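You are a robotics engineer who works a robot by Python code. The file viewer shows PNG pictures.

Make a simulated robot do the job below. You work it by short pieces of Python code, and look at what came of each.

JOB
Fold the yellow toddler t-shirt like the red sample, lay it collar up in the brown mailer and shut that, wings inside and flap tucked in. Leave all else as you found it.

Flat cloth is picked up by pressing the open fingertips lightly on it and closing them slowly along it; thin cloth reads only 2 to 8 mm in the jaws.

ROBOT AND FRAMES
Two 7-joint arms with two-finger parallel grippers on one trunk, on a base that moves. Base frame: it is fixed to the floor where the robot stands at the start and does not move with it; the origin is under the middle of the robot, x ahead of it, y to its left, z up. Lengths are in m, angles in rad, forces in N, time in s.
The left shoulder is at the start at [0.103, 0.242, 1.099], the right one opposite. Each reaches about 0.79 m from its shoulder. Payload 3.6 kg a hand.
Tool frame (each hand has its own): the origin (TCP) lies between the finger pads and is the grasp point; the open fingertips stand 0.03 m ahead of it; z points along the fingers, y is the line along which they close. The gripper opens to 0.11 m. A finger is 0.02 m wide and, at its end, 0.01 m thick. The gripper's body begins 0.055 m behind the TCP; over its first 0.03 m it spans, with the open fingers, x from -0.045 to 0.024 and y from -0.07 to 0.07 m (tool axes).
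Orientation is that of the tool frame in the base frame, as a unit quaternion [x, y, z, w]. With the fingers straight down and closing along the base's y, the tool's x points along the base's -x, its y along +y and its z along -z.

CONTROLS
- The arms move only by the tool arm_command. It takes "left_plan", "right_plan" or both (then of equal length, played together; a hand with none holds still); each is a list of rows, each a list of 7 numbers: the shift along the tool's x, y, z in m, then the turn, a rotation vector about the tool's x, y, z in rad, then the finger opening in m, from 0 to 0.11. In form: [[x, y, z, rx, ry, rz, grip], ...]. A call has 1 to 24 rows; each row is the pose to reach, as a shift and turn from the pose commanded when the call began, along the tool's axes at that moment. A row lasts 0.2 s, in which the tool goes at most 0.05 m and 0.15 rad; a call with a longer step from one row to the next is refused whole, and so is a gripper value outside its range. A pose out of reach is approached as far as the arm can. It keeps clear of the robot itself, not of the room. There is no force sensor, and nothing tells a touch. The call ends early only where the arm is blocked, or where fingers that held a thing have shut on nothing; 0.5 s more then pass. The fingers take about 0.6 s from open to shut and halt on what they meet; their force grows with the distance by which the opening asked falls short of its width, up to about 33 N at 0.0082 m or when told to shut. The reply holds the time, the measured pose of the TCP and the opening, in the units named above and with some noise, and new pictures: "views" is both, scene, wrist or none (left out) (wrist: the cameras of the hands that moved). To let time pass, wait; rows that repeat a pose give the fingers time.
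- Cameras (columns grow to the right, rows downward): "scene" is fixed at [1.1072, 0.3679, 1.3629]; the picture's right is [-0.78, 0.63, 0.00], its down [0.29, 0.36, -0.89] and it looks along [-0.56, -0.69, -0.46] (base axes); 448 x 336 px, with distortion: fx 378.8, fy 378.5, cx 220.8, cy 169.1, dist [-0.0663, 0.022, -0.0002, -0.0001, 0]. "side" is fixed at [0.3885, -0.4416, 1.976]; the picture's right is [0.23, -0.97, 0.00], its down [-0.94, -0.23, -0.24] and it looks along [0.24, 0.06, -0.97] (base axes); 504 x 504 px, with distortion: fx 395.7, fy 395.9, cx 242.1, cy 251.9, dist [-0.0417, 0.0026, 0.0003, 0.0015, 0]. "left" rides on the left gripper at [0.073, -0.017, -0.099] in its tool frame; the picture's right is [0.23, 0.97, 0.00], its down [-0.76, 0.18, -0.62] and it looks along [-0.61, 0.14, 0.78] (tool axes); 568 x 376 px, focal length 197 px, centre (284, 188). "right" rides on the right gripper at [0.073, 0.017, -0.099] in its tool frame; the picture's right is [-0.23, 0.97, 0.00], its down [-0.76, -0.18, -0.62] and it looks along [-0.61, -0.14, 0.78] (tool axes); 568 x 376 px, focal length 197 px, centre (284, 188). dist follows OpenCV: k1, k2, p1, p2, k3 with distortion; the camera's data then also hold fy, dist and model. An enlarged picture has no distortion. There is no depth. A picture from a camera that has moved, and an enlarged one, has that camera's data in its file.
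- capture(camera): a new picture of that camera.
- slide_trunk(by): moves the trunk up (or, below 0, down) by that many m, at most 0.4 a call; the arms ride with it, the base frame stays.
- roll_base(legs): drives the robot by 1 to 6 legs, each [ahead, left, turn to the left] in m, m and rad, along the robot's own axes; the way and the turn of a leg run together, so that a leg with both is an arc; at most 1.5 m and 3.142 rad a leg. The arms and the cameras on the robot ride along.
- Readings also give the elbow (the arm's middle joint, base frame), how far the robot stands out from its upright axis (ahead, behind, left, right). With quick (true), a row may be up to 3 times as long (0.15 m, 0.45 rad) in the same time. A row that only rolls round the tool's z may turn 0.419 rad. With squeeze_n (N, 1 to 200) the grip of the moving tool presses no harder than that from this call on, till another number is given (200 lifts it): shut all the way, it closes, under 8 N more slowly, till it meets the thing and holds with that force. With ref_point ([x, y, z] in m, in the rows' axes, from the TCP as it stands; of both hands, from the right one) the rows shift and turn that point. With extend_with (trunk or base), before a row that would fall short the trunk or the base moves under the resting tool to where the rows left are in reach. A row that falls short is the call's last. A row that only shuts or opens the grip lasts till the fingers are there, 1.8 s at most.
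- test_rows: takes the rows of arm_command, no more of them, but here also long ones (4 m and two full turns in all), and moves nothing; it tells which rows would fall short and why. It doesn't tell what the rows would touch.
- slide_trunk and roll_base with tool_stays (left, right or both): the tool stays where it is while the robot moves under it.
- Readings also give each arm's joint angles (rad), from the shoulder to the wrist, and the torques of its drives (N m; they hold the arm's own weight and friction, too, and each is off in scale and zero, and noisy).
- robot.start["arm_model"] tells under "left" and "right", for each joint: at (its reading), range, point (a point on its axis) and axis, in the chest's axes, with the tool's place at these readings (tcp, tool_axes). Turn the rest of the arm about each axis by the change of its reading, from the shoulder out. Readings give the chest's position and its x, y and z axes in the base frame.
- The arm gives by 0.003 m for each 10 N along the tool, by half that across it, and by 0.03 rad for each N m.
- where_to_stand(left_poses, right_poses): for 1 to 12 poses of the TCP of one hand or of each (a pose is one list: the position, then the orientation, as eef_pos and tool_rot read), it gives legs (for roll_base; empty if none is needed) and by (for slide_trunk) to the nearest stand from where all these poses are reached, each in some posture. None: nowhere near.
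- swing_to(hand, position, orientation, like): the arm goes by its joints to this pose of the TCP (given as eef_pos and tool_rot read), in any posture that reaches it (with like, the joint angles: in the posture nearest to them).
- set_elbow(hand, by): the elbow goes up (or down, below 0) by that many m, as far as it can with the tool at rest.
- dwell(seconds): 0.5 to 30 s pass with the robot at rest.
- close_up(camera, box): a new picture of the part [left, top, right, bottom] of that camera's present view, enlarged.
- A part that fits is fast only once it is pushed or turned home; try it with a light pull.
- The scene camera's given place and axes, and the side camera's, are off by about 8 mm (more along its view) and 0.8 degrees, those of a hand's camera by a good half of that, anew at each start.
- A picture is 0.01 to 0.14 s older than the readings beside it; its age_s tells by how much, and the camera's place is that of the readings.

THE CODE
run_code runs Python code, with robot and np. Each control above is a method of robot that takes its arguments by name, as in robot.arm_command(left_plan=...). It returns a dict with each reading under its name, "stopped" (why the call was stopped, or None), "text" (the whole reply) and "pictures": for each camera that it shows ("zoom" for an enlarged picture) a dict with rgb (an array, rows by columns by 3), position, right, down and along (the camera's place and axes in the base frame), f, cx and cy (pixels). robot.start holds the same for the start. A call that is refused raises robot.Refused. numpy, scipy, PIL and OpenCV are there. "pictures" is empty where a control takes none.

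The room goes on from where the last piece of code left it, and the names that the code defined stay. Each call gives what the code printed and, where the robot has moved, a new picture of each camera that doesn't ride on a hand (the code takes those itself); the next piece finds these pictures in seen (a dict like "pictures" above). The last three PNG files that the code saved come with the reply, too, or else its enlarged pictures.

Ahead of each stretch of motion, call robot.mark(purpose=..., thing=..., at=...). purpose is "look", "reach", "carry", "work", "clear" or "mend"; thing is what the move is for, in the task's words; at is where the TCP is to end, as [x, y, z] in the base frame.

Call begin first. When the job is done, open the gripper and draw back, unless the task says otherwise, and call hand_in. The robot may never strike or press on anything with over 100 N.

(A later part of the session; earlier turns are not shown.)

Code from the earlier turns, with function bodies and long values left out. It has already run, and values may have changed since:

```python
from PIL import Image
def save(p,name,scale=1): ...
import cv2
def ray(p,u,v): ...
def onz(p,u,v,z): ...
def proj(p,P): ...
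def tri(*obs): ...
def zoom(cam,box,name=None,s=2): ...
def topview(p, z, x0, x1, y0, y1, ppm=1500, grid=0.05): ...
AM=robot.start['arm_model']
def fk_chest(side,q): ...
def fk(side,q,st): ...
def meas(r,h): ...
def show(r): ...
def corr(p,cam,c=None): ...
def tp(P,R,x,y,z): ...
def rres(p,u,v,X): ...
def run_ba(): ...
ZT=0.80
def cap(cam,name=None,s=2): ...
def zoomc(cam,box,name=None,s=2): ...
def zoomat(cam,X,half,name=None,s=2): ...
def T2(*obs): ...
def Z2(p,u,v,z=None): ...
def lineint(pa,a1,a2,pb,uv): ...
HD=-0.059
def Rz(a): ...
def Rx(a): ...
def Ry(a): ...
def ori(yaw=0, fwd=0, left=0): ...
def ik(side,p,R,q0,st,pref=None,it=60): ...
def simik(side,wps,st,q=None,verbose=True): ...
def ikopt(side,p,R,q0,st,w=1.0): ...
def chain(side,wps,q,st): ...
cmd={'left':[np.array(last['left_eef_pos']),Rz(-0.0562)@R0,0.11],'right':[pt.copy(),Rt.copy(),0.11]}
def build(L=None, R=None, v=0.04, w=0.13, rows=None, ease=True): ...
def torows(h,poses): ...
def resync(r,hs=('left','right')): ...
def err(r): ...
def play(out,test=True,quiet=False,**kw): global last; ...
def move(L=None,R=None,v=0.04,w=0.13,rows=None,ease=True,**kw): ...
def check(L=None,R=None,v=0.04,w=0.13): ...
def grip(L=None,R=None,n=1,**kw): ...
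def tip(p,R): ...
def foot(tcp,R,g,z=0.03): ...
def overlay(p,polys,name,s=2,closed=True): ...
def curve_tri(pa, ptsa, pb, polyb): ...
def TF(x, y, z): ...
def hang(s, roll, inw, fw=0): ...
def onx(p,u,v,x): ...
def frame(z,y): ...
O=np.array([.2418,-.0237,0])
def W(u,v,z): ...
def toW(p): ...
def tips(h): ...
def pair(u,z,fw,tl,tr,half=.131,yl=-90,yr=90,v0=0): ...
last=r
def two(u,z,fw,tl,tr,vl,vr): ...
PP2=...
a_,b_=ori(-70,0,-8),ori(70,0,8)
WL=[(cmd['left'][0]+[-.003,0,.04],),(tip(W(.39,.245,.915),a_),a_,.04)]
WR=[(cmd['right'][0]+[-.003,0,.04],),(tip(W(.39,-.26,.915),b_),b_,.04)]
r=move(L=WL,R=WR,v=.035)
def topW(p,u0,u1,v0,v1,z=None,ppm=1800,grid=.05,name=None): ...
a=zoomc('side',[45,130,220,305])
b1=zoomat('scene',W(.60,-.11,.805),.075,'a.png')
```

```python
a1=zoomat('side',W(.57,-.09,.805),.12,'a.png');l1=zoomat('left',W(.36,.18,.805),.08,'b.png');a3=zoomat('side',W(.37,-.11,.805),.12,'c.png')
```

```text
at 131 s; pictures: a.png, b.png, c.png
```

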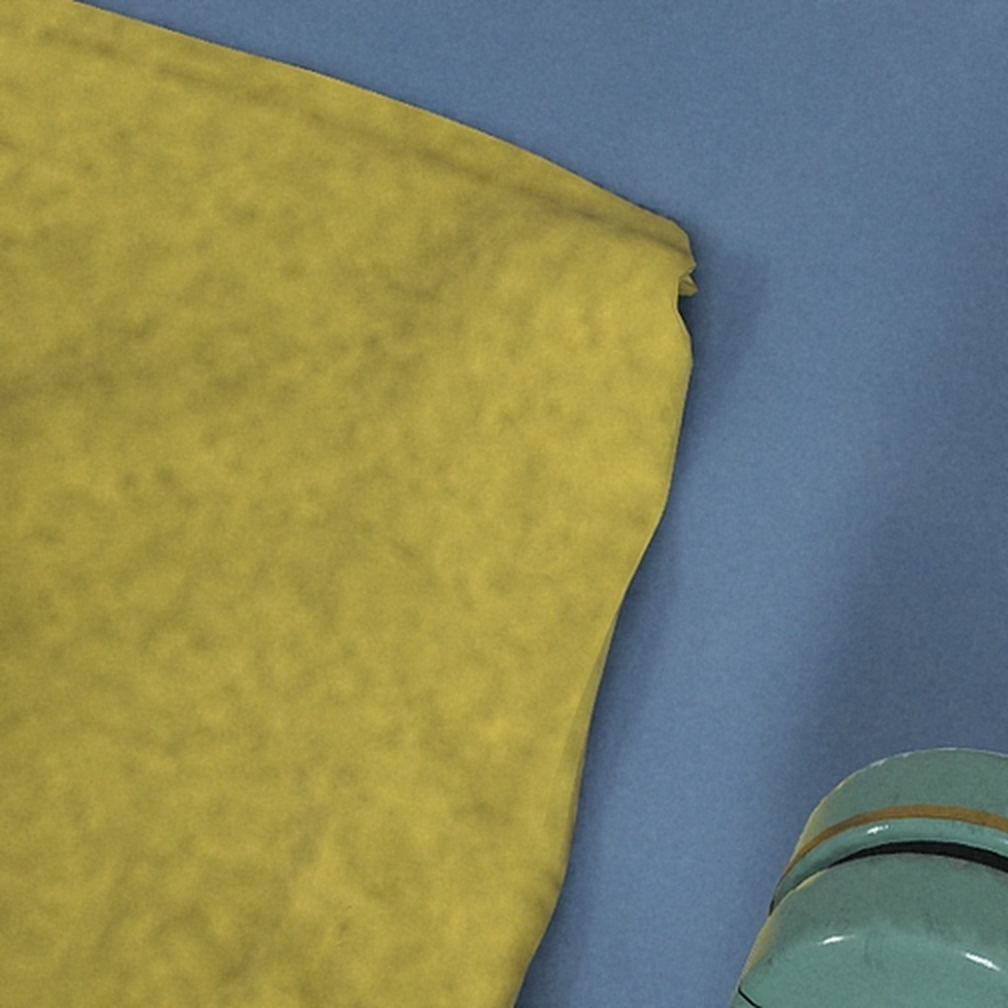

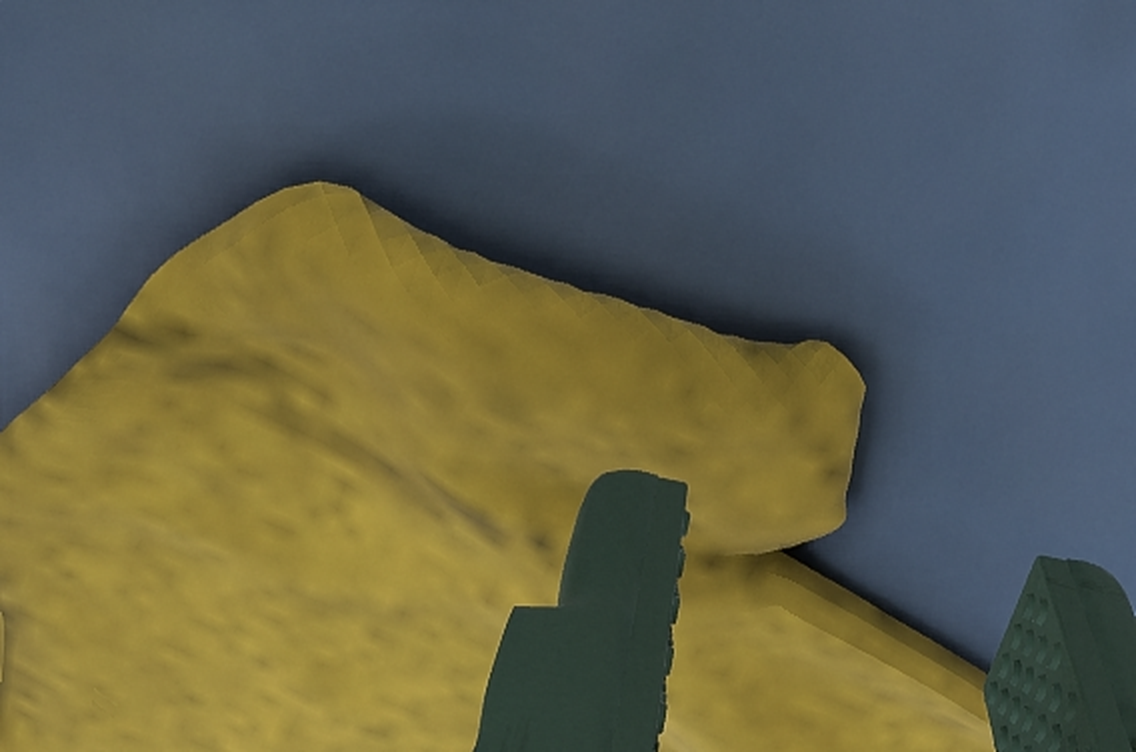

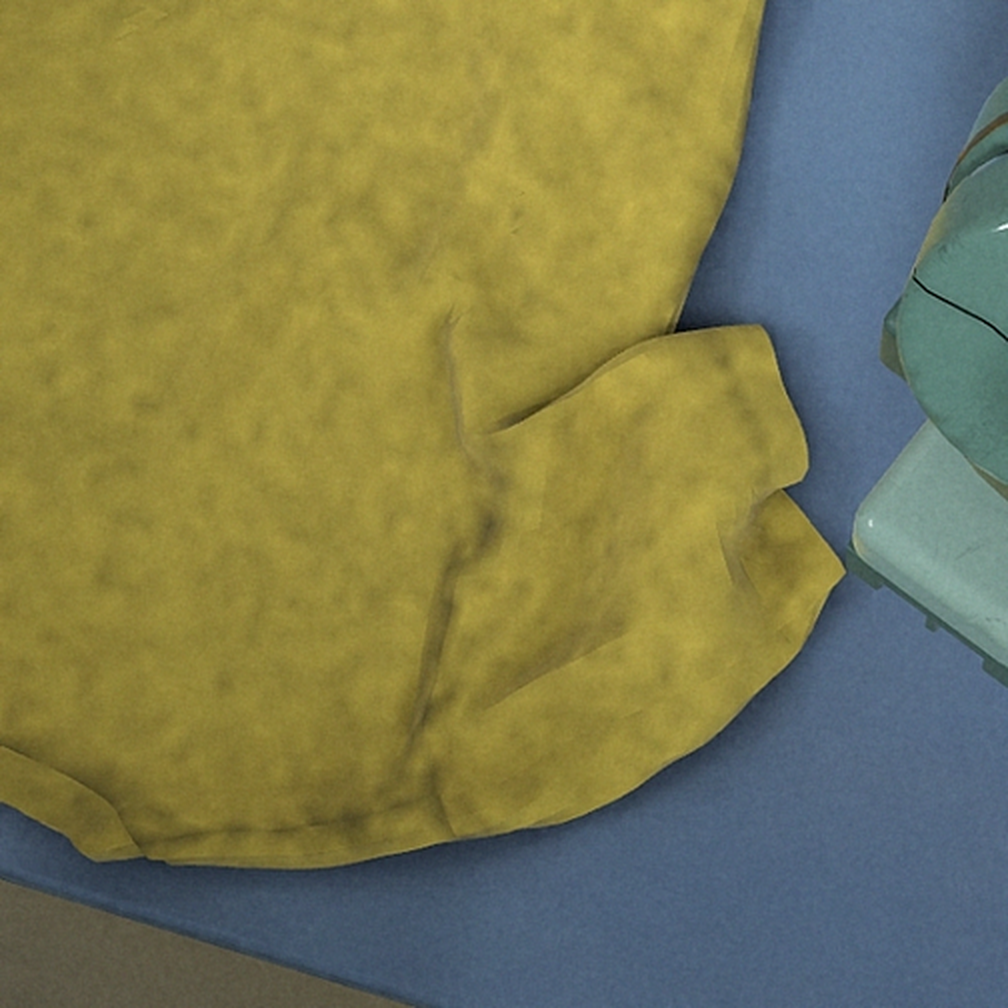

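```python
def state(dz,du=0,dv=0):
    pitch={0:0.134,-.1:0.235,-.05:.185}[dz];cu={0:.0468,-.1:.0822,-.05:.0645}[dz]
    return {'chest axes':(Rz(HD+.003)@Ry(pitch)).T,'chest position':W(cu+du,-.003+dv,1.2039+dz)}
def segd(a,b,c,d):
    s=np.linspace(0,1,12)[:,None];A=a+(b-a)*s;B=c+(d-c)*s
    return np.linalg.norm(A[:,None]-B[None],axis=2).min()
def evalpair(st,PL_,PR_):
    ql=np.array([1.6,.6,-1.4,1.8,2.1,-1.8,1.8]);qr=ql.copy()
    for (pl_,Rl),(pr_,Rr) in zip(PL_,PR_):
        ql,el,_=ikopt('left',tip(pl_,Rl),Rl,ql,st);qr,er,_=ikopt('right',tip(pr_,Rr),Rr,qr,st)
        A=fk('left',ql,st);B=fk('right',qr,st)
        sa=[(A[2][1],A[2][3]),(A[2][3],A[2][5]),(A[2][5],A[0]-.06*A[1][:,2])];sb=[(B[2][1],B[2][3]),(B[2][3],B[2][5]),(B[2][5],B[0]-.06*B[1][:,2])]
        print('  L',ql.round(2),'%.3f'%el,toW(A[2][3]).round(2),' R',qr.round(2),'%.3f'%er,toW(B[2][3]).round(2),'gap %.2f'%min(segd(*x,*y) for x in sa for y in sb))
for dz in(0,-.1):
    st=state(dz);print('trunk',dz)
    print(' left side: L far, R near');evalpair(st,[(W(.655,.155,.8),ori(0,30,0)),(W(.655,.07,.815),ori(0,30,30))],[(W(.34,.2,.8),ori(0,0,0)),(W(.34,.02,.82),ori(0,0,30))])
    print(' left side: L near, R far');evalpair(st,[(W(.34,.2,.8),ori(0,-10,0)),(W(.34,.02,.82),ori(0,-5,20))],[(W(.655,.155,.8),ori(0,30,0)),(W(.655,.07,.815),ori(0,30,30))])
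    print(' right side: R far, L near');evalpair(st,[(W(.37,-.18,.8),ori(0,0,0)),(W(.35,.03,.82),ori(0,0,-30))],[(W(.635,-.105,.8),ori(0,25,0)),(W(.635,-.045,.815),ori(0,25,-30))])
```

```text
trunk 0
 left side: L far, R near
  L [ 1.12  0.38 -1.25  1.18  0.99 -1.26  1.23] 0.000 [0.32 0.33 1.04]  R [ 1.12 -0.38 -1.57  1.12  1.56 -1.83  2.09] 0.018 [ 0.3  -0.1   1.05] gap 0.10
  L [ 1.23 -0.29 -1.38  0.4   0.78 -1.55  1.39] 0.001 [0.33 0.12 1.07]  R [ 0.79  0.48 -1.23  2.03  1.34 -1.48  1.75] 0.000 [ 0.25 -0.36  0.98] gap 0.16
 left side: L near, R far
  L [ 1.13  0.85 -1.52  2.04  1.77 -1.76  1.74] 0.000 [0.26 0.46 1.08]  R [ 1.28 -0.38 -1.57  0.51  1.04 -1.11  1.44] 0.077 [ 0.32 -0.1   1.09] gap 0.16
  L [ 1.47  0.02 -1.9   1.65  2.07 -1.96  2.33] 0.000 [0.37 0.22 1.12]  R [ 1.16  0.01 -1.31  0.83  1.18 -0.75  1.01] 0.000 [ 0.34 -0.22  1.05] gap 0.11
 right side: R far, L near
  L [ 1.15 -0.37 -1.55  1.05  1.58 -1.82  2.  ] 0.000 [0.3  0.1  1.05]  R [ 1.16  0.27 -1.3   1.15  1.09 -1.39  1.33] 0.000 [ 0.33 -0.3   1.05] gap 0.06
  L [ 0.79  0.64 -1.19  2.07  1.42 -1.41  1.61] 0.000 [0.23 0.41 1.  ]  R [ 1.27 -0.38 -1.53  0.3   1.02 -1.59  1.39] 0.008 [ 0.32 -0.1   1.09] gap 0.17
trunk -0.1
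 left side: L far, R near
  L [ 1.36  0.54 -1.28  1.57  1.23 -1.58  1.48] 0.000 [0.36 0.38 0.99]  R [ 1.49 -0.38 -1.57  1.38  1.9  -1.97  2.4 ] 0.014 [ 0.37 -0.1   1.01] gap 0.13
  L [ 1.53 -0.   -1.56  1.11  1.35 -2.12  1.84] 0.000 [0.4  0.21 1.02]  R [ 1.24  0.52 -1.37  2.3   1.53 -1.54  2.14] 0.000 [ 0.35 -0.37  0.95] gap 0.19
 left side: L near, R far
  L [ 1.6   0.95 -1.67  2.32  2.04 -1.81  1.94] 0.000 [0.3  0.48 1.05]  R [ 1.56 -0.38 -1.57  0.67  1.27 -1.41  1.59] 0.026 [ 0.37 -0.1   1.03] gap 0.17
  L [ 1.94 -0.01 -1.93  1.89  2.35 -1.81  2.4 ] 0.000 [0.41 0.21 1.13]  R [ 1.34  0.18 -1.26  1.32  1.15 -1.1   1.41] 0.000 [ 0.38 -0.27  0.97] gap 0.15
 right side: R far, L near
  L [ 1.58 -0.34 -1.63  1.35  1.96 -1.86  2.29] 0.000 [0.38 0.11 1.04]  R [ 1.43  0.42 -1.36  1.53  1.36 -1.68  1.61] 0.000 [ 0.38 -0.35  1.  ] gap 0.10
  L [ 1.24  0.72 -1.34  2.36  1.6  -1.45  1.97] 0.000 [0.32 0.42 0.97]  R [ 1.58 -0.09 -1.61  1.03  1.52 -2.16  1.88] 0.000 [ 0.4  -0.19  1.03] gap 0.20
at 131 s; pictures: none, as the robot has not moved
```

```python
def state2(dz,du,dv,turn):
    pitch=0.134-dz*1.01;cu=.0468-dz*.354;t=np.radians(turn)
    return {'chest axes':(Rz(HD+.003+t)@Ry(pitch)).T,'chest position':W(du+cu*np.cos(t),dv-.003+cu*np.sin(t),1.2039+dz)}
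RGs={h:np.array(AM[h]['range']) for h in('left','right')}
def ev(st,PL_,PR_):
    ql=np.array([1.6,.4,-1.5,1.6,1.8,-1.8,1.9]);qr=ql.copy();mg=9;gp_=9;ee=0
    for (pl_,Rl),(pr_,Rr) in zip(PL_,PR_):
        ql,el,_=ik('left',tip(pl_,Rl),Rl,ql,st,it=25);qr,er,_=ik('right',tip(pr_,Rr),Rr,qr,st,it=25)
        A=fk('left',ql,st);B=fk('right',qr,st)
        sa=[(A[2][1],A[2][3]),(A[2][3],A[2][5]),(A[2][5],A[0]-.06*A[1][:,2])];sb=[(B[2][1],B[2][3]),(B[2][3],B[2][5]),(B[2][5],B[0]-.06*B[1][:,2])]
        gp_=min(gp_,min(segd(*x,*y) for x in sa for y in sb));ee=max(ee,el,er)
        for q in(ql,qr): mg=min(mg,q[1]+.4,2.51-q[3],q[3]-.5)
    return round(mg,2),round(gp_,2),round(ee,3)
farL=[(W(.655,.155,.8),ori(0,25,0)),(W(.655,.07,.815),ori(0,25,15))];nearL=[(W(.34,.2,.8),ori(0,0,0)),(W(.34,.02,.82),ori(0,0,25))]
farR=[(W(.635,-.105,.8),ori(0,25,0)),(W(.635,-.045,.815),ori(0,25,-15))];nearR=[(W(.37,-.18,.8),ori(0,0,0)),(W(.35,.03,.82),ori(0,0,-25))]
lastL=[(W(.28,.08,.8),ori(-90,0,0)),(W(.66,.08,.82),ori(-90,10,0))];lastR=[(W(.28,-.055,.8),ori(90,0,0)),(W(.66,-.055,.82),ori(90,10,0))]
for dz in(-.05,-.1):
  for turn,dvs in((0,(0,.08)),(-15,(.06,.12,.18)),(-30,(.12,.18,.24))):
    for dv in dvs:
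        st=state2(dz,0.01,dv,turn)
        print(dz,turn,dv,'left',ev(st,farL,nearL),'right',ev(st,farR,nearR),'last',ev(st,lastL,lastR))
```

```text
-0.05 0 0 left (np.float64(0.02), np.float64(0.13), np.float64(0.035)) right (np.float64(0.09), np.float64(0.1), np.float64(0.0)) last (np.float64(0.13), np.float64(0.14), np.float64(0.0))
-0.05 0 0.08 left (np.float64(0.19), np.float64(0.14), np.float64(0.0)) right (np.float64(0.02), np.float64(0.1), np.float64(0.082)) last (np.float64(0.03), np.float64(0.14), np.float64(0.0))
-0.05 -15 0.06 left (np.float64(0.02), np.float64(0.18), np.float64(0.076)) right (np.float64(0.09), np.float64(0.15), np.float64(0.0)) last (np.float64(-0.34), np.float64(0.14), np.float64(0.041))
-0.05 -15 0.12 left (np.float64(0.09), np.float64(0.18), np.float64(0.0)) right (np.float64(-0.13), np.float64(0.14), np.float64(0.002)) last (np.float64(-0.19), np.float64(0.14), np.float64(0.009))
-0.05 -15 0.18 left (np.float64(0.28), np.float64(0.19), np.float64(0.0)) right (np.float64(-0.06), np.float64(0.14), np.float64(0.062)) last (np.float64(-0.31), np.float64(0.14), np.float64(0.001))
-0.05 -30 0.12 left (np.float64(0.02), np.float64(0.21), np.float64(0.097)) right (np.float64(0.02), np.float64(0.18), np.float64(0.0)) last (np.float64(-0.04), np.float64(0.14), np.float64(0.093))
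-0.05 -30 0.18 left (np.float64(0.02), np.float64(0.2), np.float64(0.0)) right (np.float64(0.19), np.float64(0.17), np.float64(0.0)) last (np.float64(-0.18), np.float64(0.14), np.float64(0.08))
-0.05 -30 0.24 left (np.float64(0.2), np.float64(0.21), np.float64(0.0)) right (np.float64(-0.45), np.float64(0.1), np.float64(0.073)) last (np.float64(-0.45), np.float64(0.14), np.float64(0.106))
-0.1 0 0 left (np.float64(0.02), np.float64(0.14), np.float64(0.031)) right (np.float64(0.13), np.float64(0.12), np.float64(0.0)) last (np.float64(0.02), np.float64(0.13), np.float64(0.002))
-0.1 0 0.08 left (np.float64(0.06), np.float64(0.16), np.float64(0.0)) right (np.float64(0.02), np.float64(0.12), np.float64(0.069)) last (np.float64(0.02), np.float64(0.12), np.float64(0.037))
-0.1 -15 0.06 left (np.float64(0.02), np.float64(0.18), np.float64(0.081)) right (np.float64(0.08), np.float64(0.16), np.float64(0.0)) last (np.float64(-0.05), np.float64(0.12), np.float64(0.021))
-0.1 -15 0.12 left (np.float64(0.07), np.float64(0.18), np.float64(0.0)) right (np.float64(0.18), np.float64(0.16), np.float64(0.0)) last (np.float64(0.07), np.float64(0.14), np.float64(0.0))
-0.1 -15 0.18 left (np.float64(0.23), np.float64(0.2), np.float64(0.0)) right (np.float64(0.02), np.float64(0.15), np.float64(0.039)) last (np.float64(0.02), np.float64(0.14), np.float64(0.0))
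-0.1 -30 0.12 left (np.float64(0.02), np.float64(0.21), np.float64(0.112)) right (np.float64(0.02), np.float64(0.17), np.float64(0.0)) last (np.float64(-0.02), np.float64(0.11), np.float64(0.079))
-0.1 -30 0.18 left (np.float64(0.02), np.float64(0.19), np.float64(0.009)) right (np.float64(0.18), np.float64(0.18), np.float64(0.0)) last (np.float64(-0.36), np.float64(0.14), np.float64(0.14))
-0.1 -30 0.24 left (np.float64(0.18), np.float64(0.21), np.float64(0.0)) right (np.float64(-0.31), np.float64(0.18), np.float64(0.003)) last (np.float64(-0.36), np.float64(0.14), np.float64(0.067))
at 131 s; pictures: none, as the robot has not moved
```

```python
robot.mark(purpose='reach',thing='right side of the t-shirt',at=W(.36,-.17,.86).tolist())
turn=np.radians(-15)
# a leg is an arc: give the chord in the mid heading
ch=Rz(-turn/2)@np.array([.005,.12,0])
print(ch)
r=robot.roll_base(legs=[[float(ch[0]),float(ch[1]),float(turn)]]);print(r['text']);last=r
print(toW([*r['robot x, y, heading'][:2],0]))
```

```text
[-0.01070592  0.11962601  0.        ]
t: 132.6
left_eef_pos: [0.7016, 0.208, 0.946]
left_tool_rot: [0.695, 0.715, -0.062, 0.031]
left_opening: 0.0384
left_joint angles: [1.295, 1.117, -1.332, 2.169, 1.953, -1.733, 0.333]
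left_joint torques: [9.69, 2.62, 6.68, 1.08, 0.12, 0.17, 0.11]
left_elbow: [0.618, 0.508, 1.1429]
right_eef_pos: [0.5407, -0.28, 0.9458]
right_tool_rot: [-0.438, 0.896, 0.052, 0.048]
right_opening: 0.0407
right_joint angles: [1.223, 1.145, -1.248, 2.164, 1.969, -1.761, 0.302]
right_joint torques: [9.55, 3.31, 6.33, 1.17, 0.02, 0.16, -0.04]
right_elbow: [0.289, -0.4621, 1.138]
trunk travel left (down, up): [-0.317, 0.446]
robot x, y, heading: [0.249, 0.0906, -0.316]
stands out: [0.46, 0.3, 0.58, 0.58]
chest position: [0.2966, 0.0767, 1.2039]
chest axes: [[0.9419, -0.3084, -0.1328], [0.3112, 0.9504, 0.0004], [0.1261, -0.0417, 0.9911]]
[0.0004 0.1145 0.    ]
at 133 s; pictures: scene, side
```

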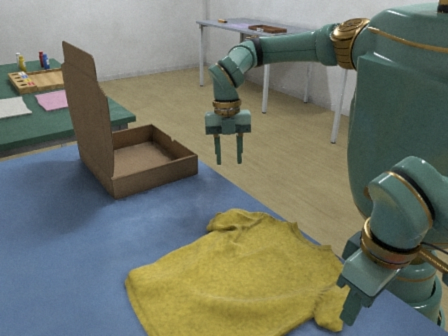

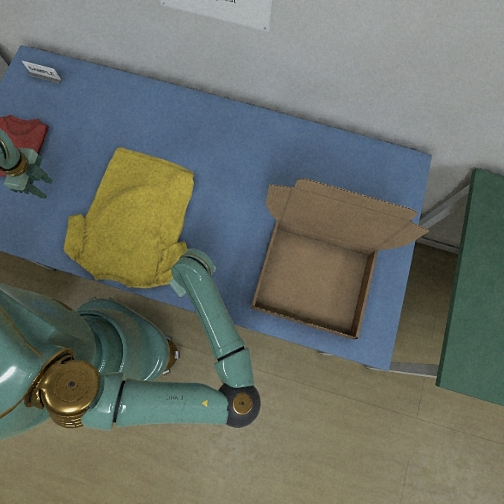

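```python
r=robot.slide_trunk(by=-0.10,tool_stays='both');last=r;print(r['stopped'],r['chest position'],r['trunk travel left (down, up)'],r['stands out']);resync(r);err(r)
RF,RN=ori(0,24,0),ori(0,0,0)
WL=[(tip(W(.57,.07,.91),ori(-35,12,-4)),ori(-35,12,-4),.04),(tip(W(.635,-.117,.85),RF),RF,.04)]
WR=[(tip(W(.335,-.22,.90),ori(25,0,4)),ori(25,0,4),.04),(tip(W(.365,-.188,.86),RN),RN,.04)]
check(L=WL,R=WR)
robot.mark(purpose='reach',thing='right side of the t-shirt',at=tip(W(.64,-.117,.8),RF).tolist())
r=move(L=WL,R=WR)
if r:
    print(toW(last['left_elbow']),toW(last['right_elbow']))
    l1=zoomat('left',W(.63,-.11,.81),.07,'a.png');r1=zoomat('right',W(.40,-.16,.81),.09,'b.png');a=zoomc('side',[45,130,220,305]);topW(a,.22,.76,-.28,.30,name='c.png')
```

```text
None [0.3304, 0.0658, 1.1044] [-0.217, 0.546] [0.46, 0.3, 0.59, 0.6]
left at [0.7015 0.2081 0.9468] d(mm) [0. 0. 0.] dR [0. 0. 0.] open 0.0384 q [ 1.64  1.19 -1.25  2.33  2.34 -1.97  0.56] tau [8.47, 0.28, 6.32, -1.17]
right at [ 0.5407 -0.2796  0.9463] d(mm) [0. 0. 0.] dR [0. 0. 0.] open 0.0407 q [ 1.56  1.22 -1.16  2.32  2.36 -2.    0.53] tau [8.08, 1.14, 5.66, -0.7]
13 rows: every row is in reach
t 137.8 rows 13
left at [ 0.8561 -0.1779  0.8765] d(mm) [-0.5 -0.7 -0.9] dR [ 0.001  0.01  -0.   ] open 0.0384 q [ 1.7  -0.27 -1.55  0.68  1.58 -1.65  1.75] tau [16.19, -1.17, 4.09, 0.33]
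right at [ 0.5955 -0.2331  0.889 ] d(mm) [ 0.4 -0.2 -1. ] dR [ 0.002 -0.002 -0.003] open 0.0407 q [ 1.66  0.91 -1.47  2.19  2.13 -1.97  1.66] tau [11.83, -0.53, 6.17, 0.14]
[0.4167 0.1416 1.0689] [ 0.1892 -0.4179  1.0701]
at 138 s; pictures: scene, side, a.png, b.png, c.png
```

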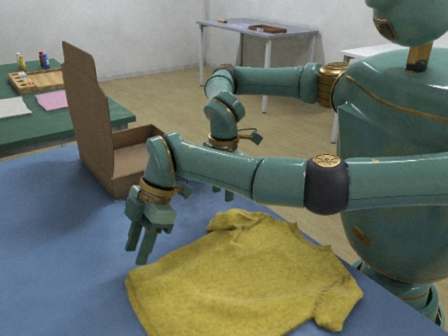

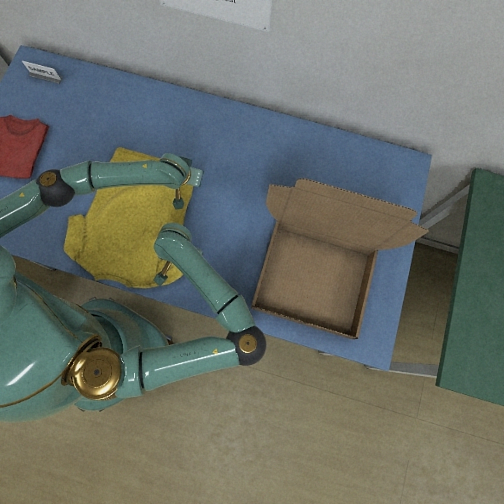

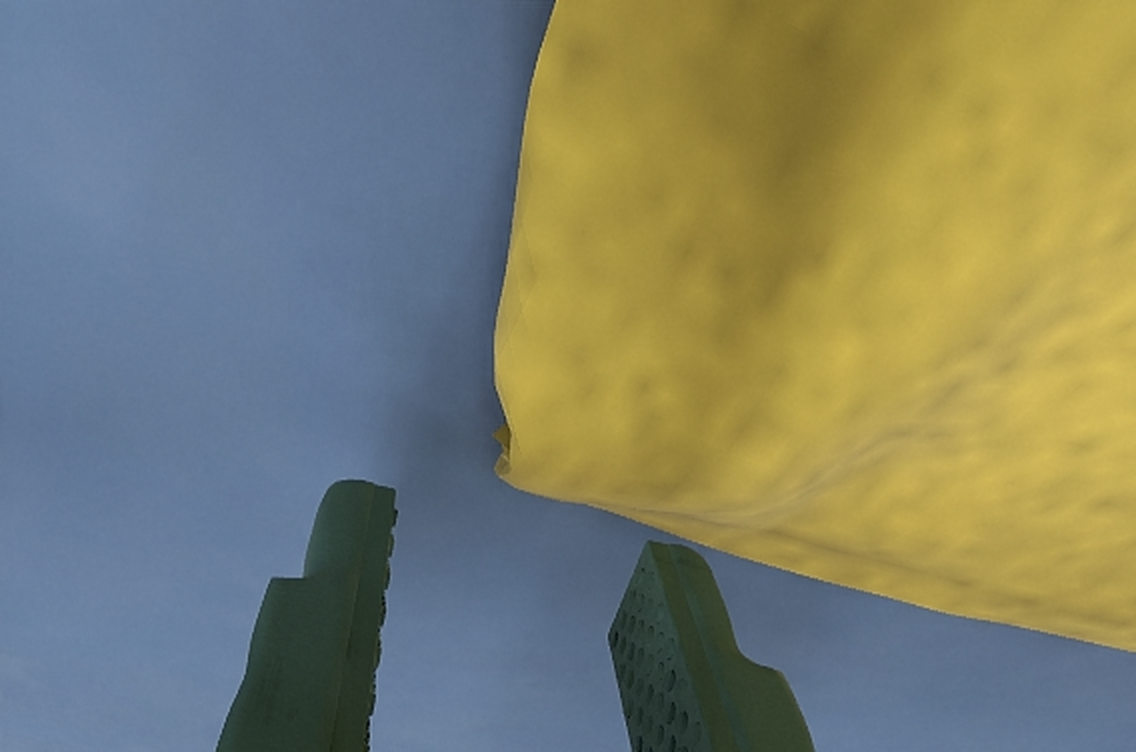

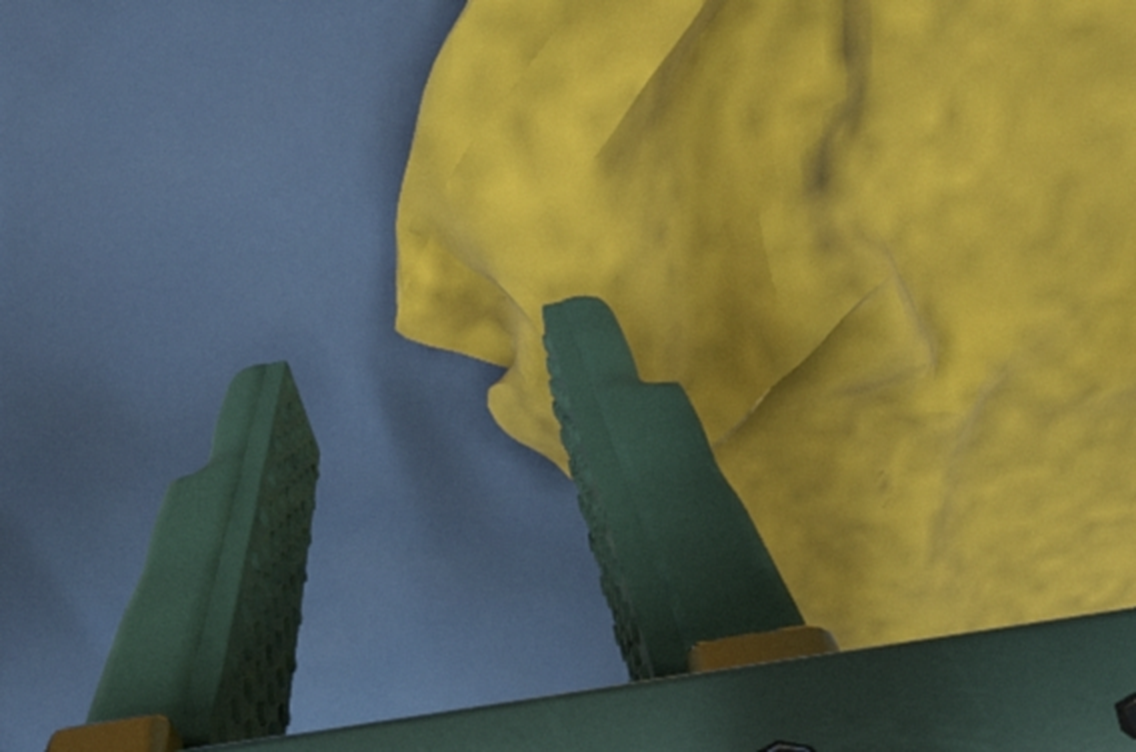

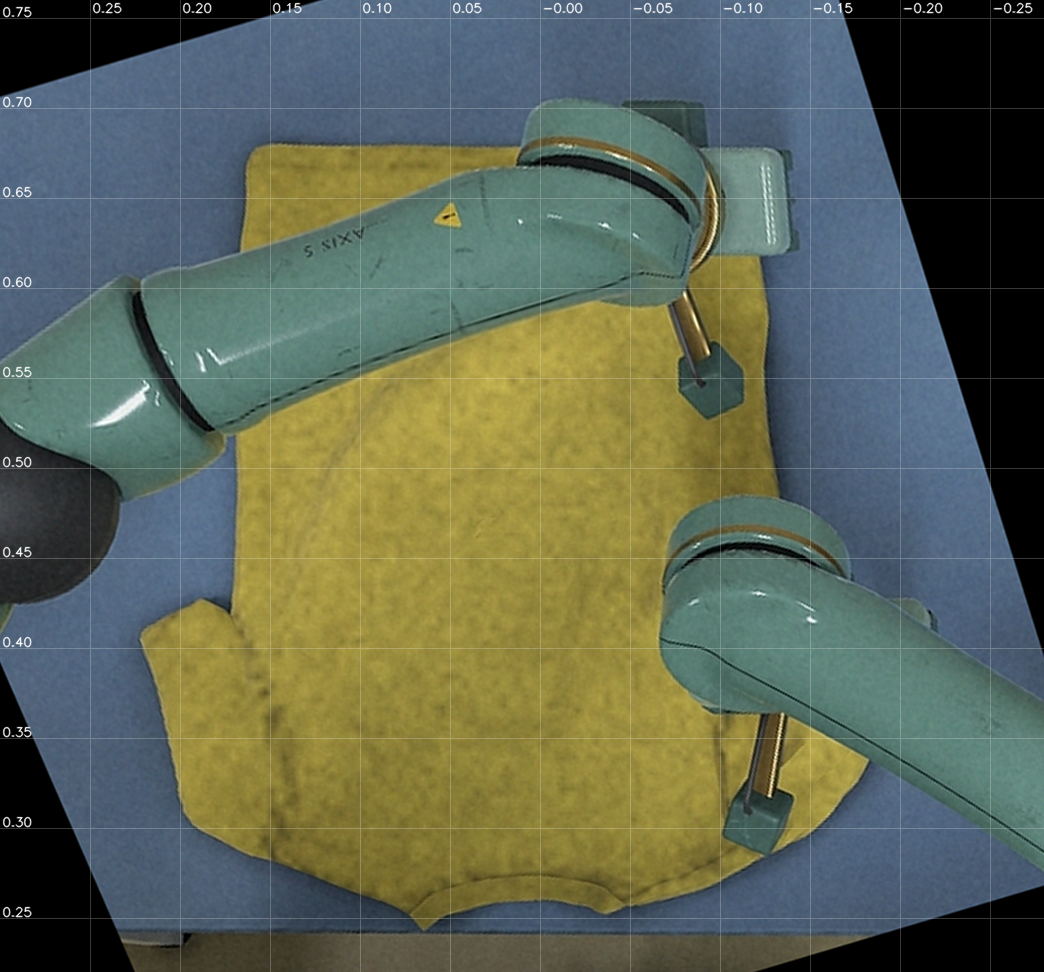

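```python
def TW(*o):
    X,res=T2(*o);return toW(X),res
print('sleeve corner',TW((r1,397,330),(a3,845,572)),'pleat',TW((r1,488,400),(a3,806,478)),'armpit',TW((r1,885,283),(a3,487,432)))
print('hem tuck',TW((l1,493,437),(a1,697,292)),TW((l1,497,470),(a1,696,262)),'hem',TW((l1,520,490),(a1,686,230),(b1,192,465)),'bulge',TW((l1,496,380),(a1,692,358),(b1,262,355)))
RF=ori(0,27,0)
gF,gN=W(.632,-.115,.803),W(.362,-.187,.80)
overlay(l1,foot(tip(gF,RF),RF,.04),'a.png');overlay(r1,foot(tip(gN,RN),RN,.04),'b.png')
check(L=[(tip(gF,RF),RF)],R=[(tip(gN,RN),RN)])
```

```text
sleeve corner (array([ 0.3783, -0.1973,  0.8093]), [0.001, 0.001]) pleat (array([ 0.3979, -0.1805,  0.8147]), [0.0011, 0.0011]) armpit (array([ 0.3826, -0.1009,  0.8272]), [0.001, 0.001])
hem tuck (array([ 0.6398, -0.1205,  0.8183]), [0.0007, 0.0007]) (array([ 0.6481, -0.1176,  0.8184]), [0.0008, 0.0008]) hem (array([ 0.6632, -0.1084,  0.806 ]), [0.0028, 0.0016, 0.0016]) bulge (array([ 0.6334, -0.1232,  0.8075]), [0.0024, 0.0076, 0.006])
2 rows: every row is in reach
at 138 s; pictures: scene, side, a.png, b.png
```

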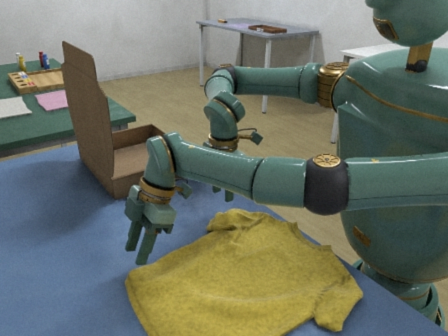

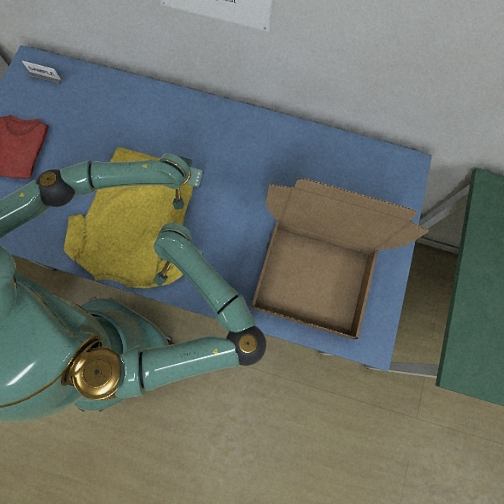

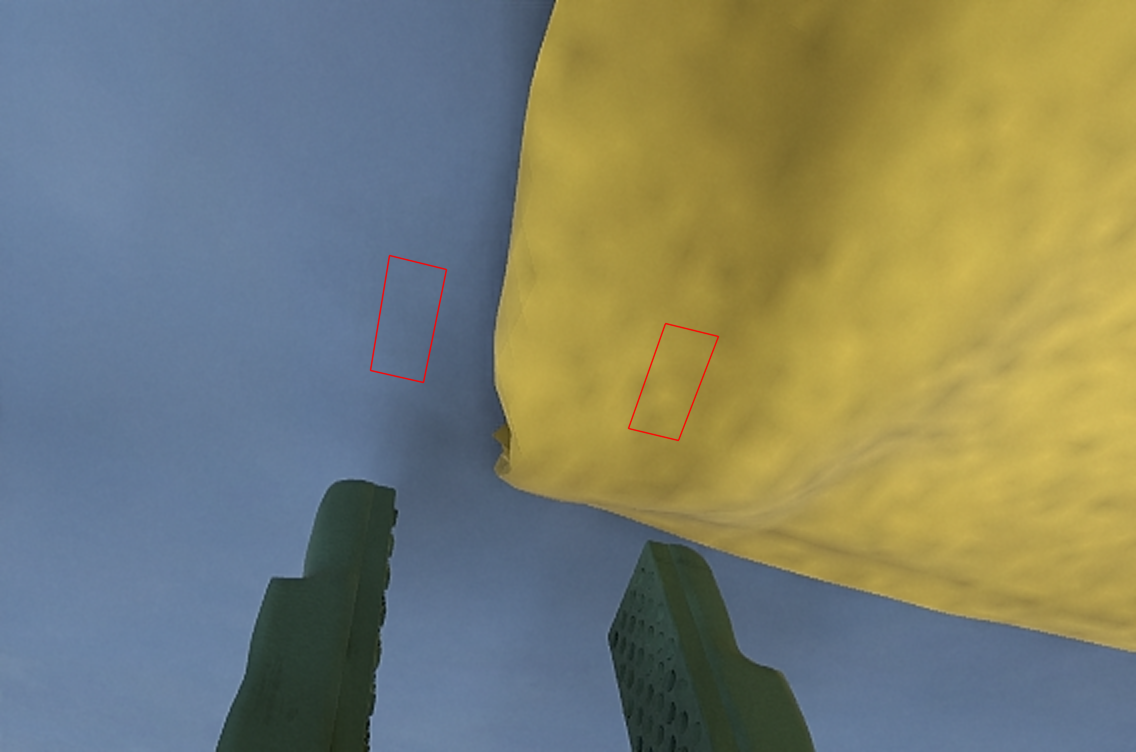

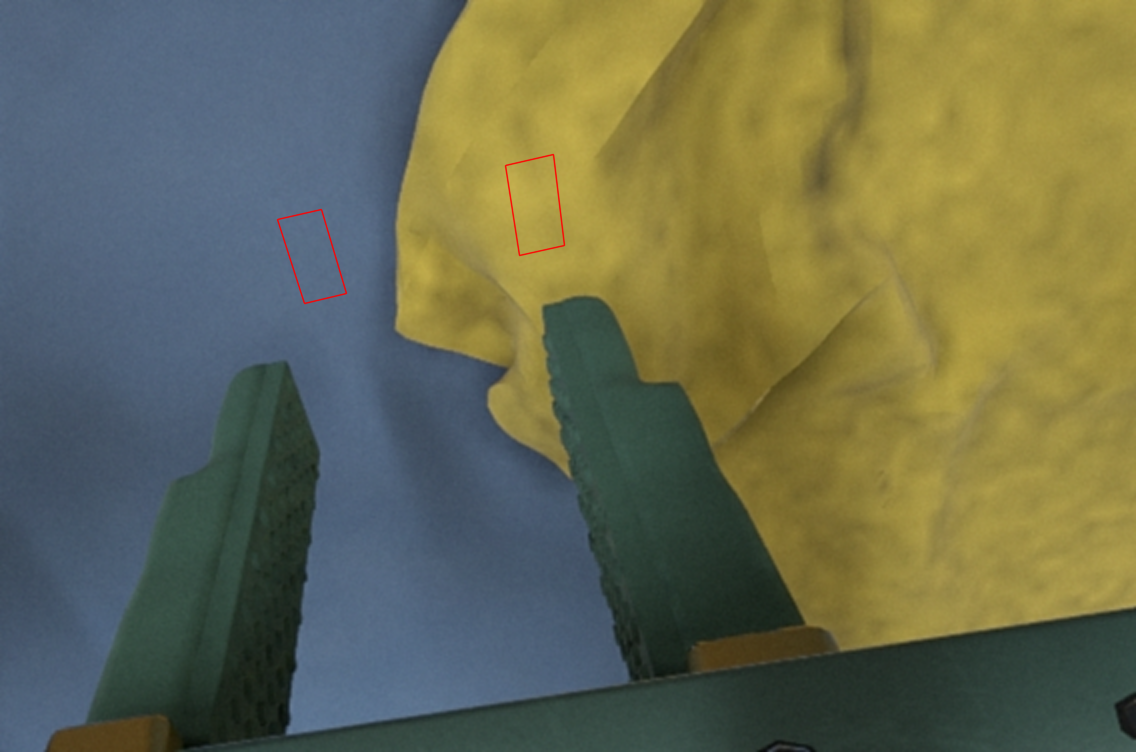

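```python
gF,gN=W(.634,-.119,.8055),W(.362,-.188,.802)
r=move(L=[(tip(gF,RF),RF)],R=[(tip(gN,RN),RN)],v=.015)
def avg(n=6):
    rs=[robot.test_rows(left_plan=[[0,0,0,0,0,0,float(cmd['left'][2])]]) for _ in range(1)];return rs[0]
print([k for k in avg()])
l2=zoomat('left',gF,.045,'a.png');r2=zoomat('right',gN,.045,'b.png');b=zoomat('scene',gF,.05,'c.png')
```

```text
t 139.1 rows 4
left at [ 0.8532 -0.1793  0.8333] d(mm) [-0.9 -0.2  1.1] dR [ 0.002  0.001 -0.002] open 0.0384 q [ 1.62 -0.28 -1.62  0.68  1.45 -1.55  1.78] tau [13.37, -1.52, 3.84, -0.33]
right at [ 0.5928 -0.2329  0.834 ] d(mm) [ 0.7 -0.2  2. ] dR [ 0.006 -0.004 -0.003] open 0.0405 q [ 1.5   0.9  -1.49  2.17  1.93 -1.87  1.6 ] tau [8.63, 1.65, 4.66, 1.5]
['stopped', 'text', 'every row is in reach', 'pictures']
at 139 s; pictures: scene, side, a.png, b.png, c.png
```

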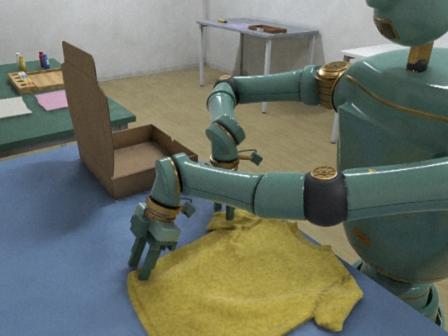

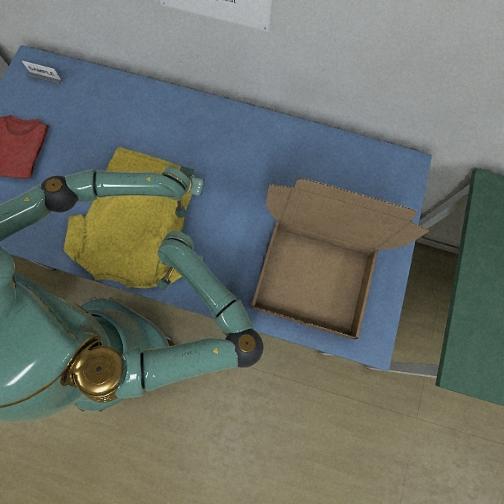

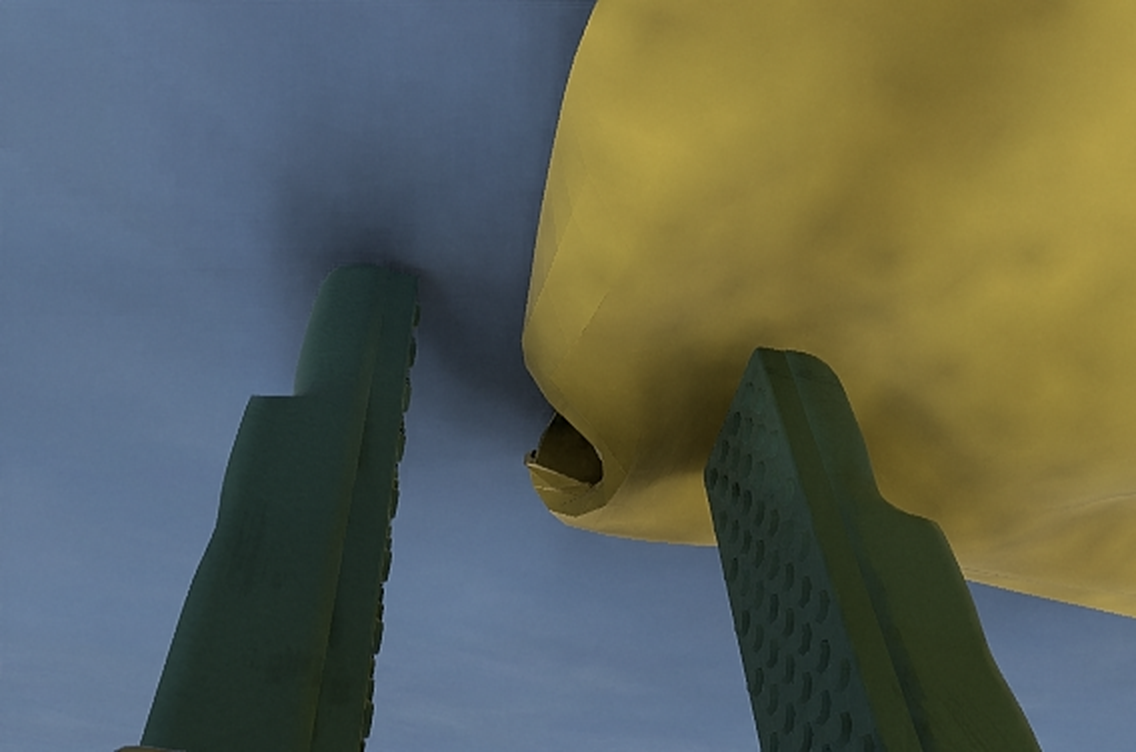

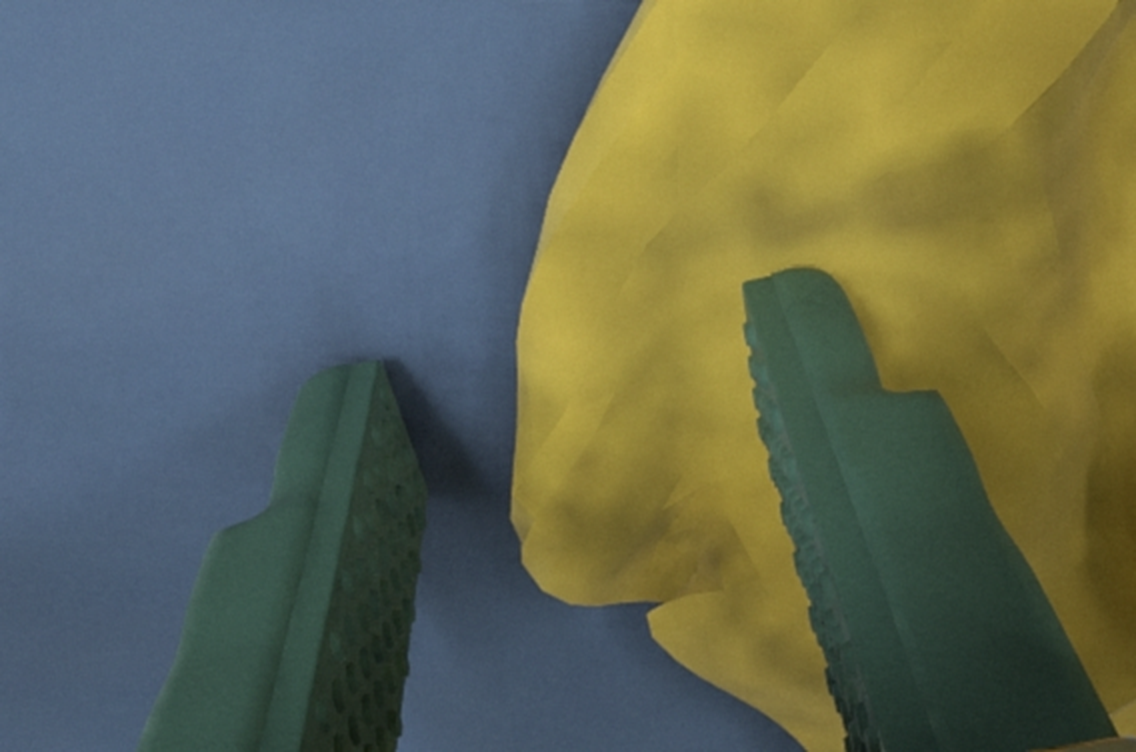

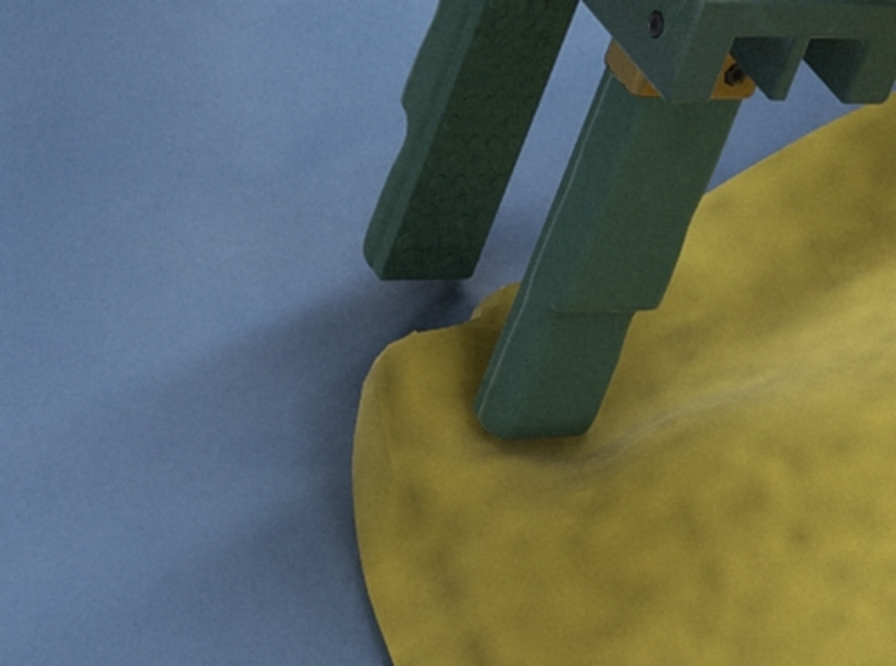

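```python
vv=Rz(HD)@np.array([0,1,0]);uu=Rz(HD)@np.array([1,0,0])
r=move(L=[(cmd['left'][0]+.006*vv,None,0)],R=[(cmd['right'][0]+.004*vv+[0,0,.0007],None,0)],rows=6,ease=False)
r=grip(L=0,R=0)
l2=zoomat('left',gF,.045,'a.png');r2=zoomat('right',gN,.045,'b.png');b=zoomat('scene',gF,.05,'c.png')
```

```text
t 140.5 rows 6
left at [ 0.8531 -0.1749  0.8331] d(mm) [-1.3 -1.8  0.9] dR [-0.001 -0.006 -0.005] open 0.0032 q [ 1.62 -0.25 -1.62  0.74  1.44 -1.56  1.81] tau [13.16, -0.39, 3.73, -0.25]
right at [ 0.5924 -0.2293  0.8343] d(mm) [ 0.1 -0.6  1.6] dR [ 0.006 -0.004 -0.005] open 0.0027 q [ 1.51  0.89 -1.49  2.17  1.93 -1.87  1.62] tau [9.43, 0.82, 4.74, 1.11]
t 140.8 rows 1
left at [ 0.8531 -0.1749  0.8331] d(mm) [-1.3 -1.8  0.9] dR [-0.001 -0.006 -0.005] open 0.0032 q [ 1.62 -0.25 -1.62  0.74  1.44 -1.56  1.81] tau [13.12, -0.44, 3.53, -0.47]
right at [ 0.5924 -0.2293  0.8343] d(mm) [ 0.1 -0.6  1.6] dR [ 0.006 -0.004 -0.005] open 0.0027 q [ 1.51  0.89 -1.49  2.17  1.93 -1.87  1.62] tau [9.42, 1.04, 4.52, 0.99]
at 141 s; pictures: scene, side, a.png, b.png, c.png
```

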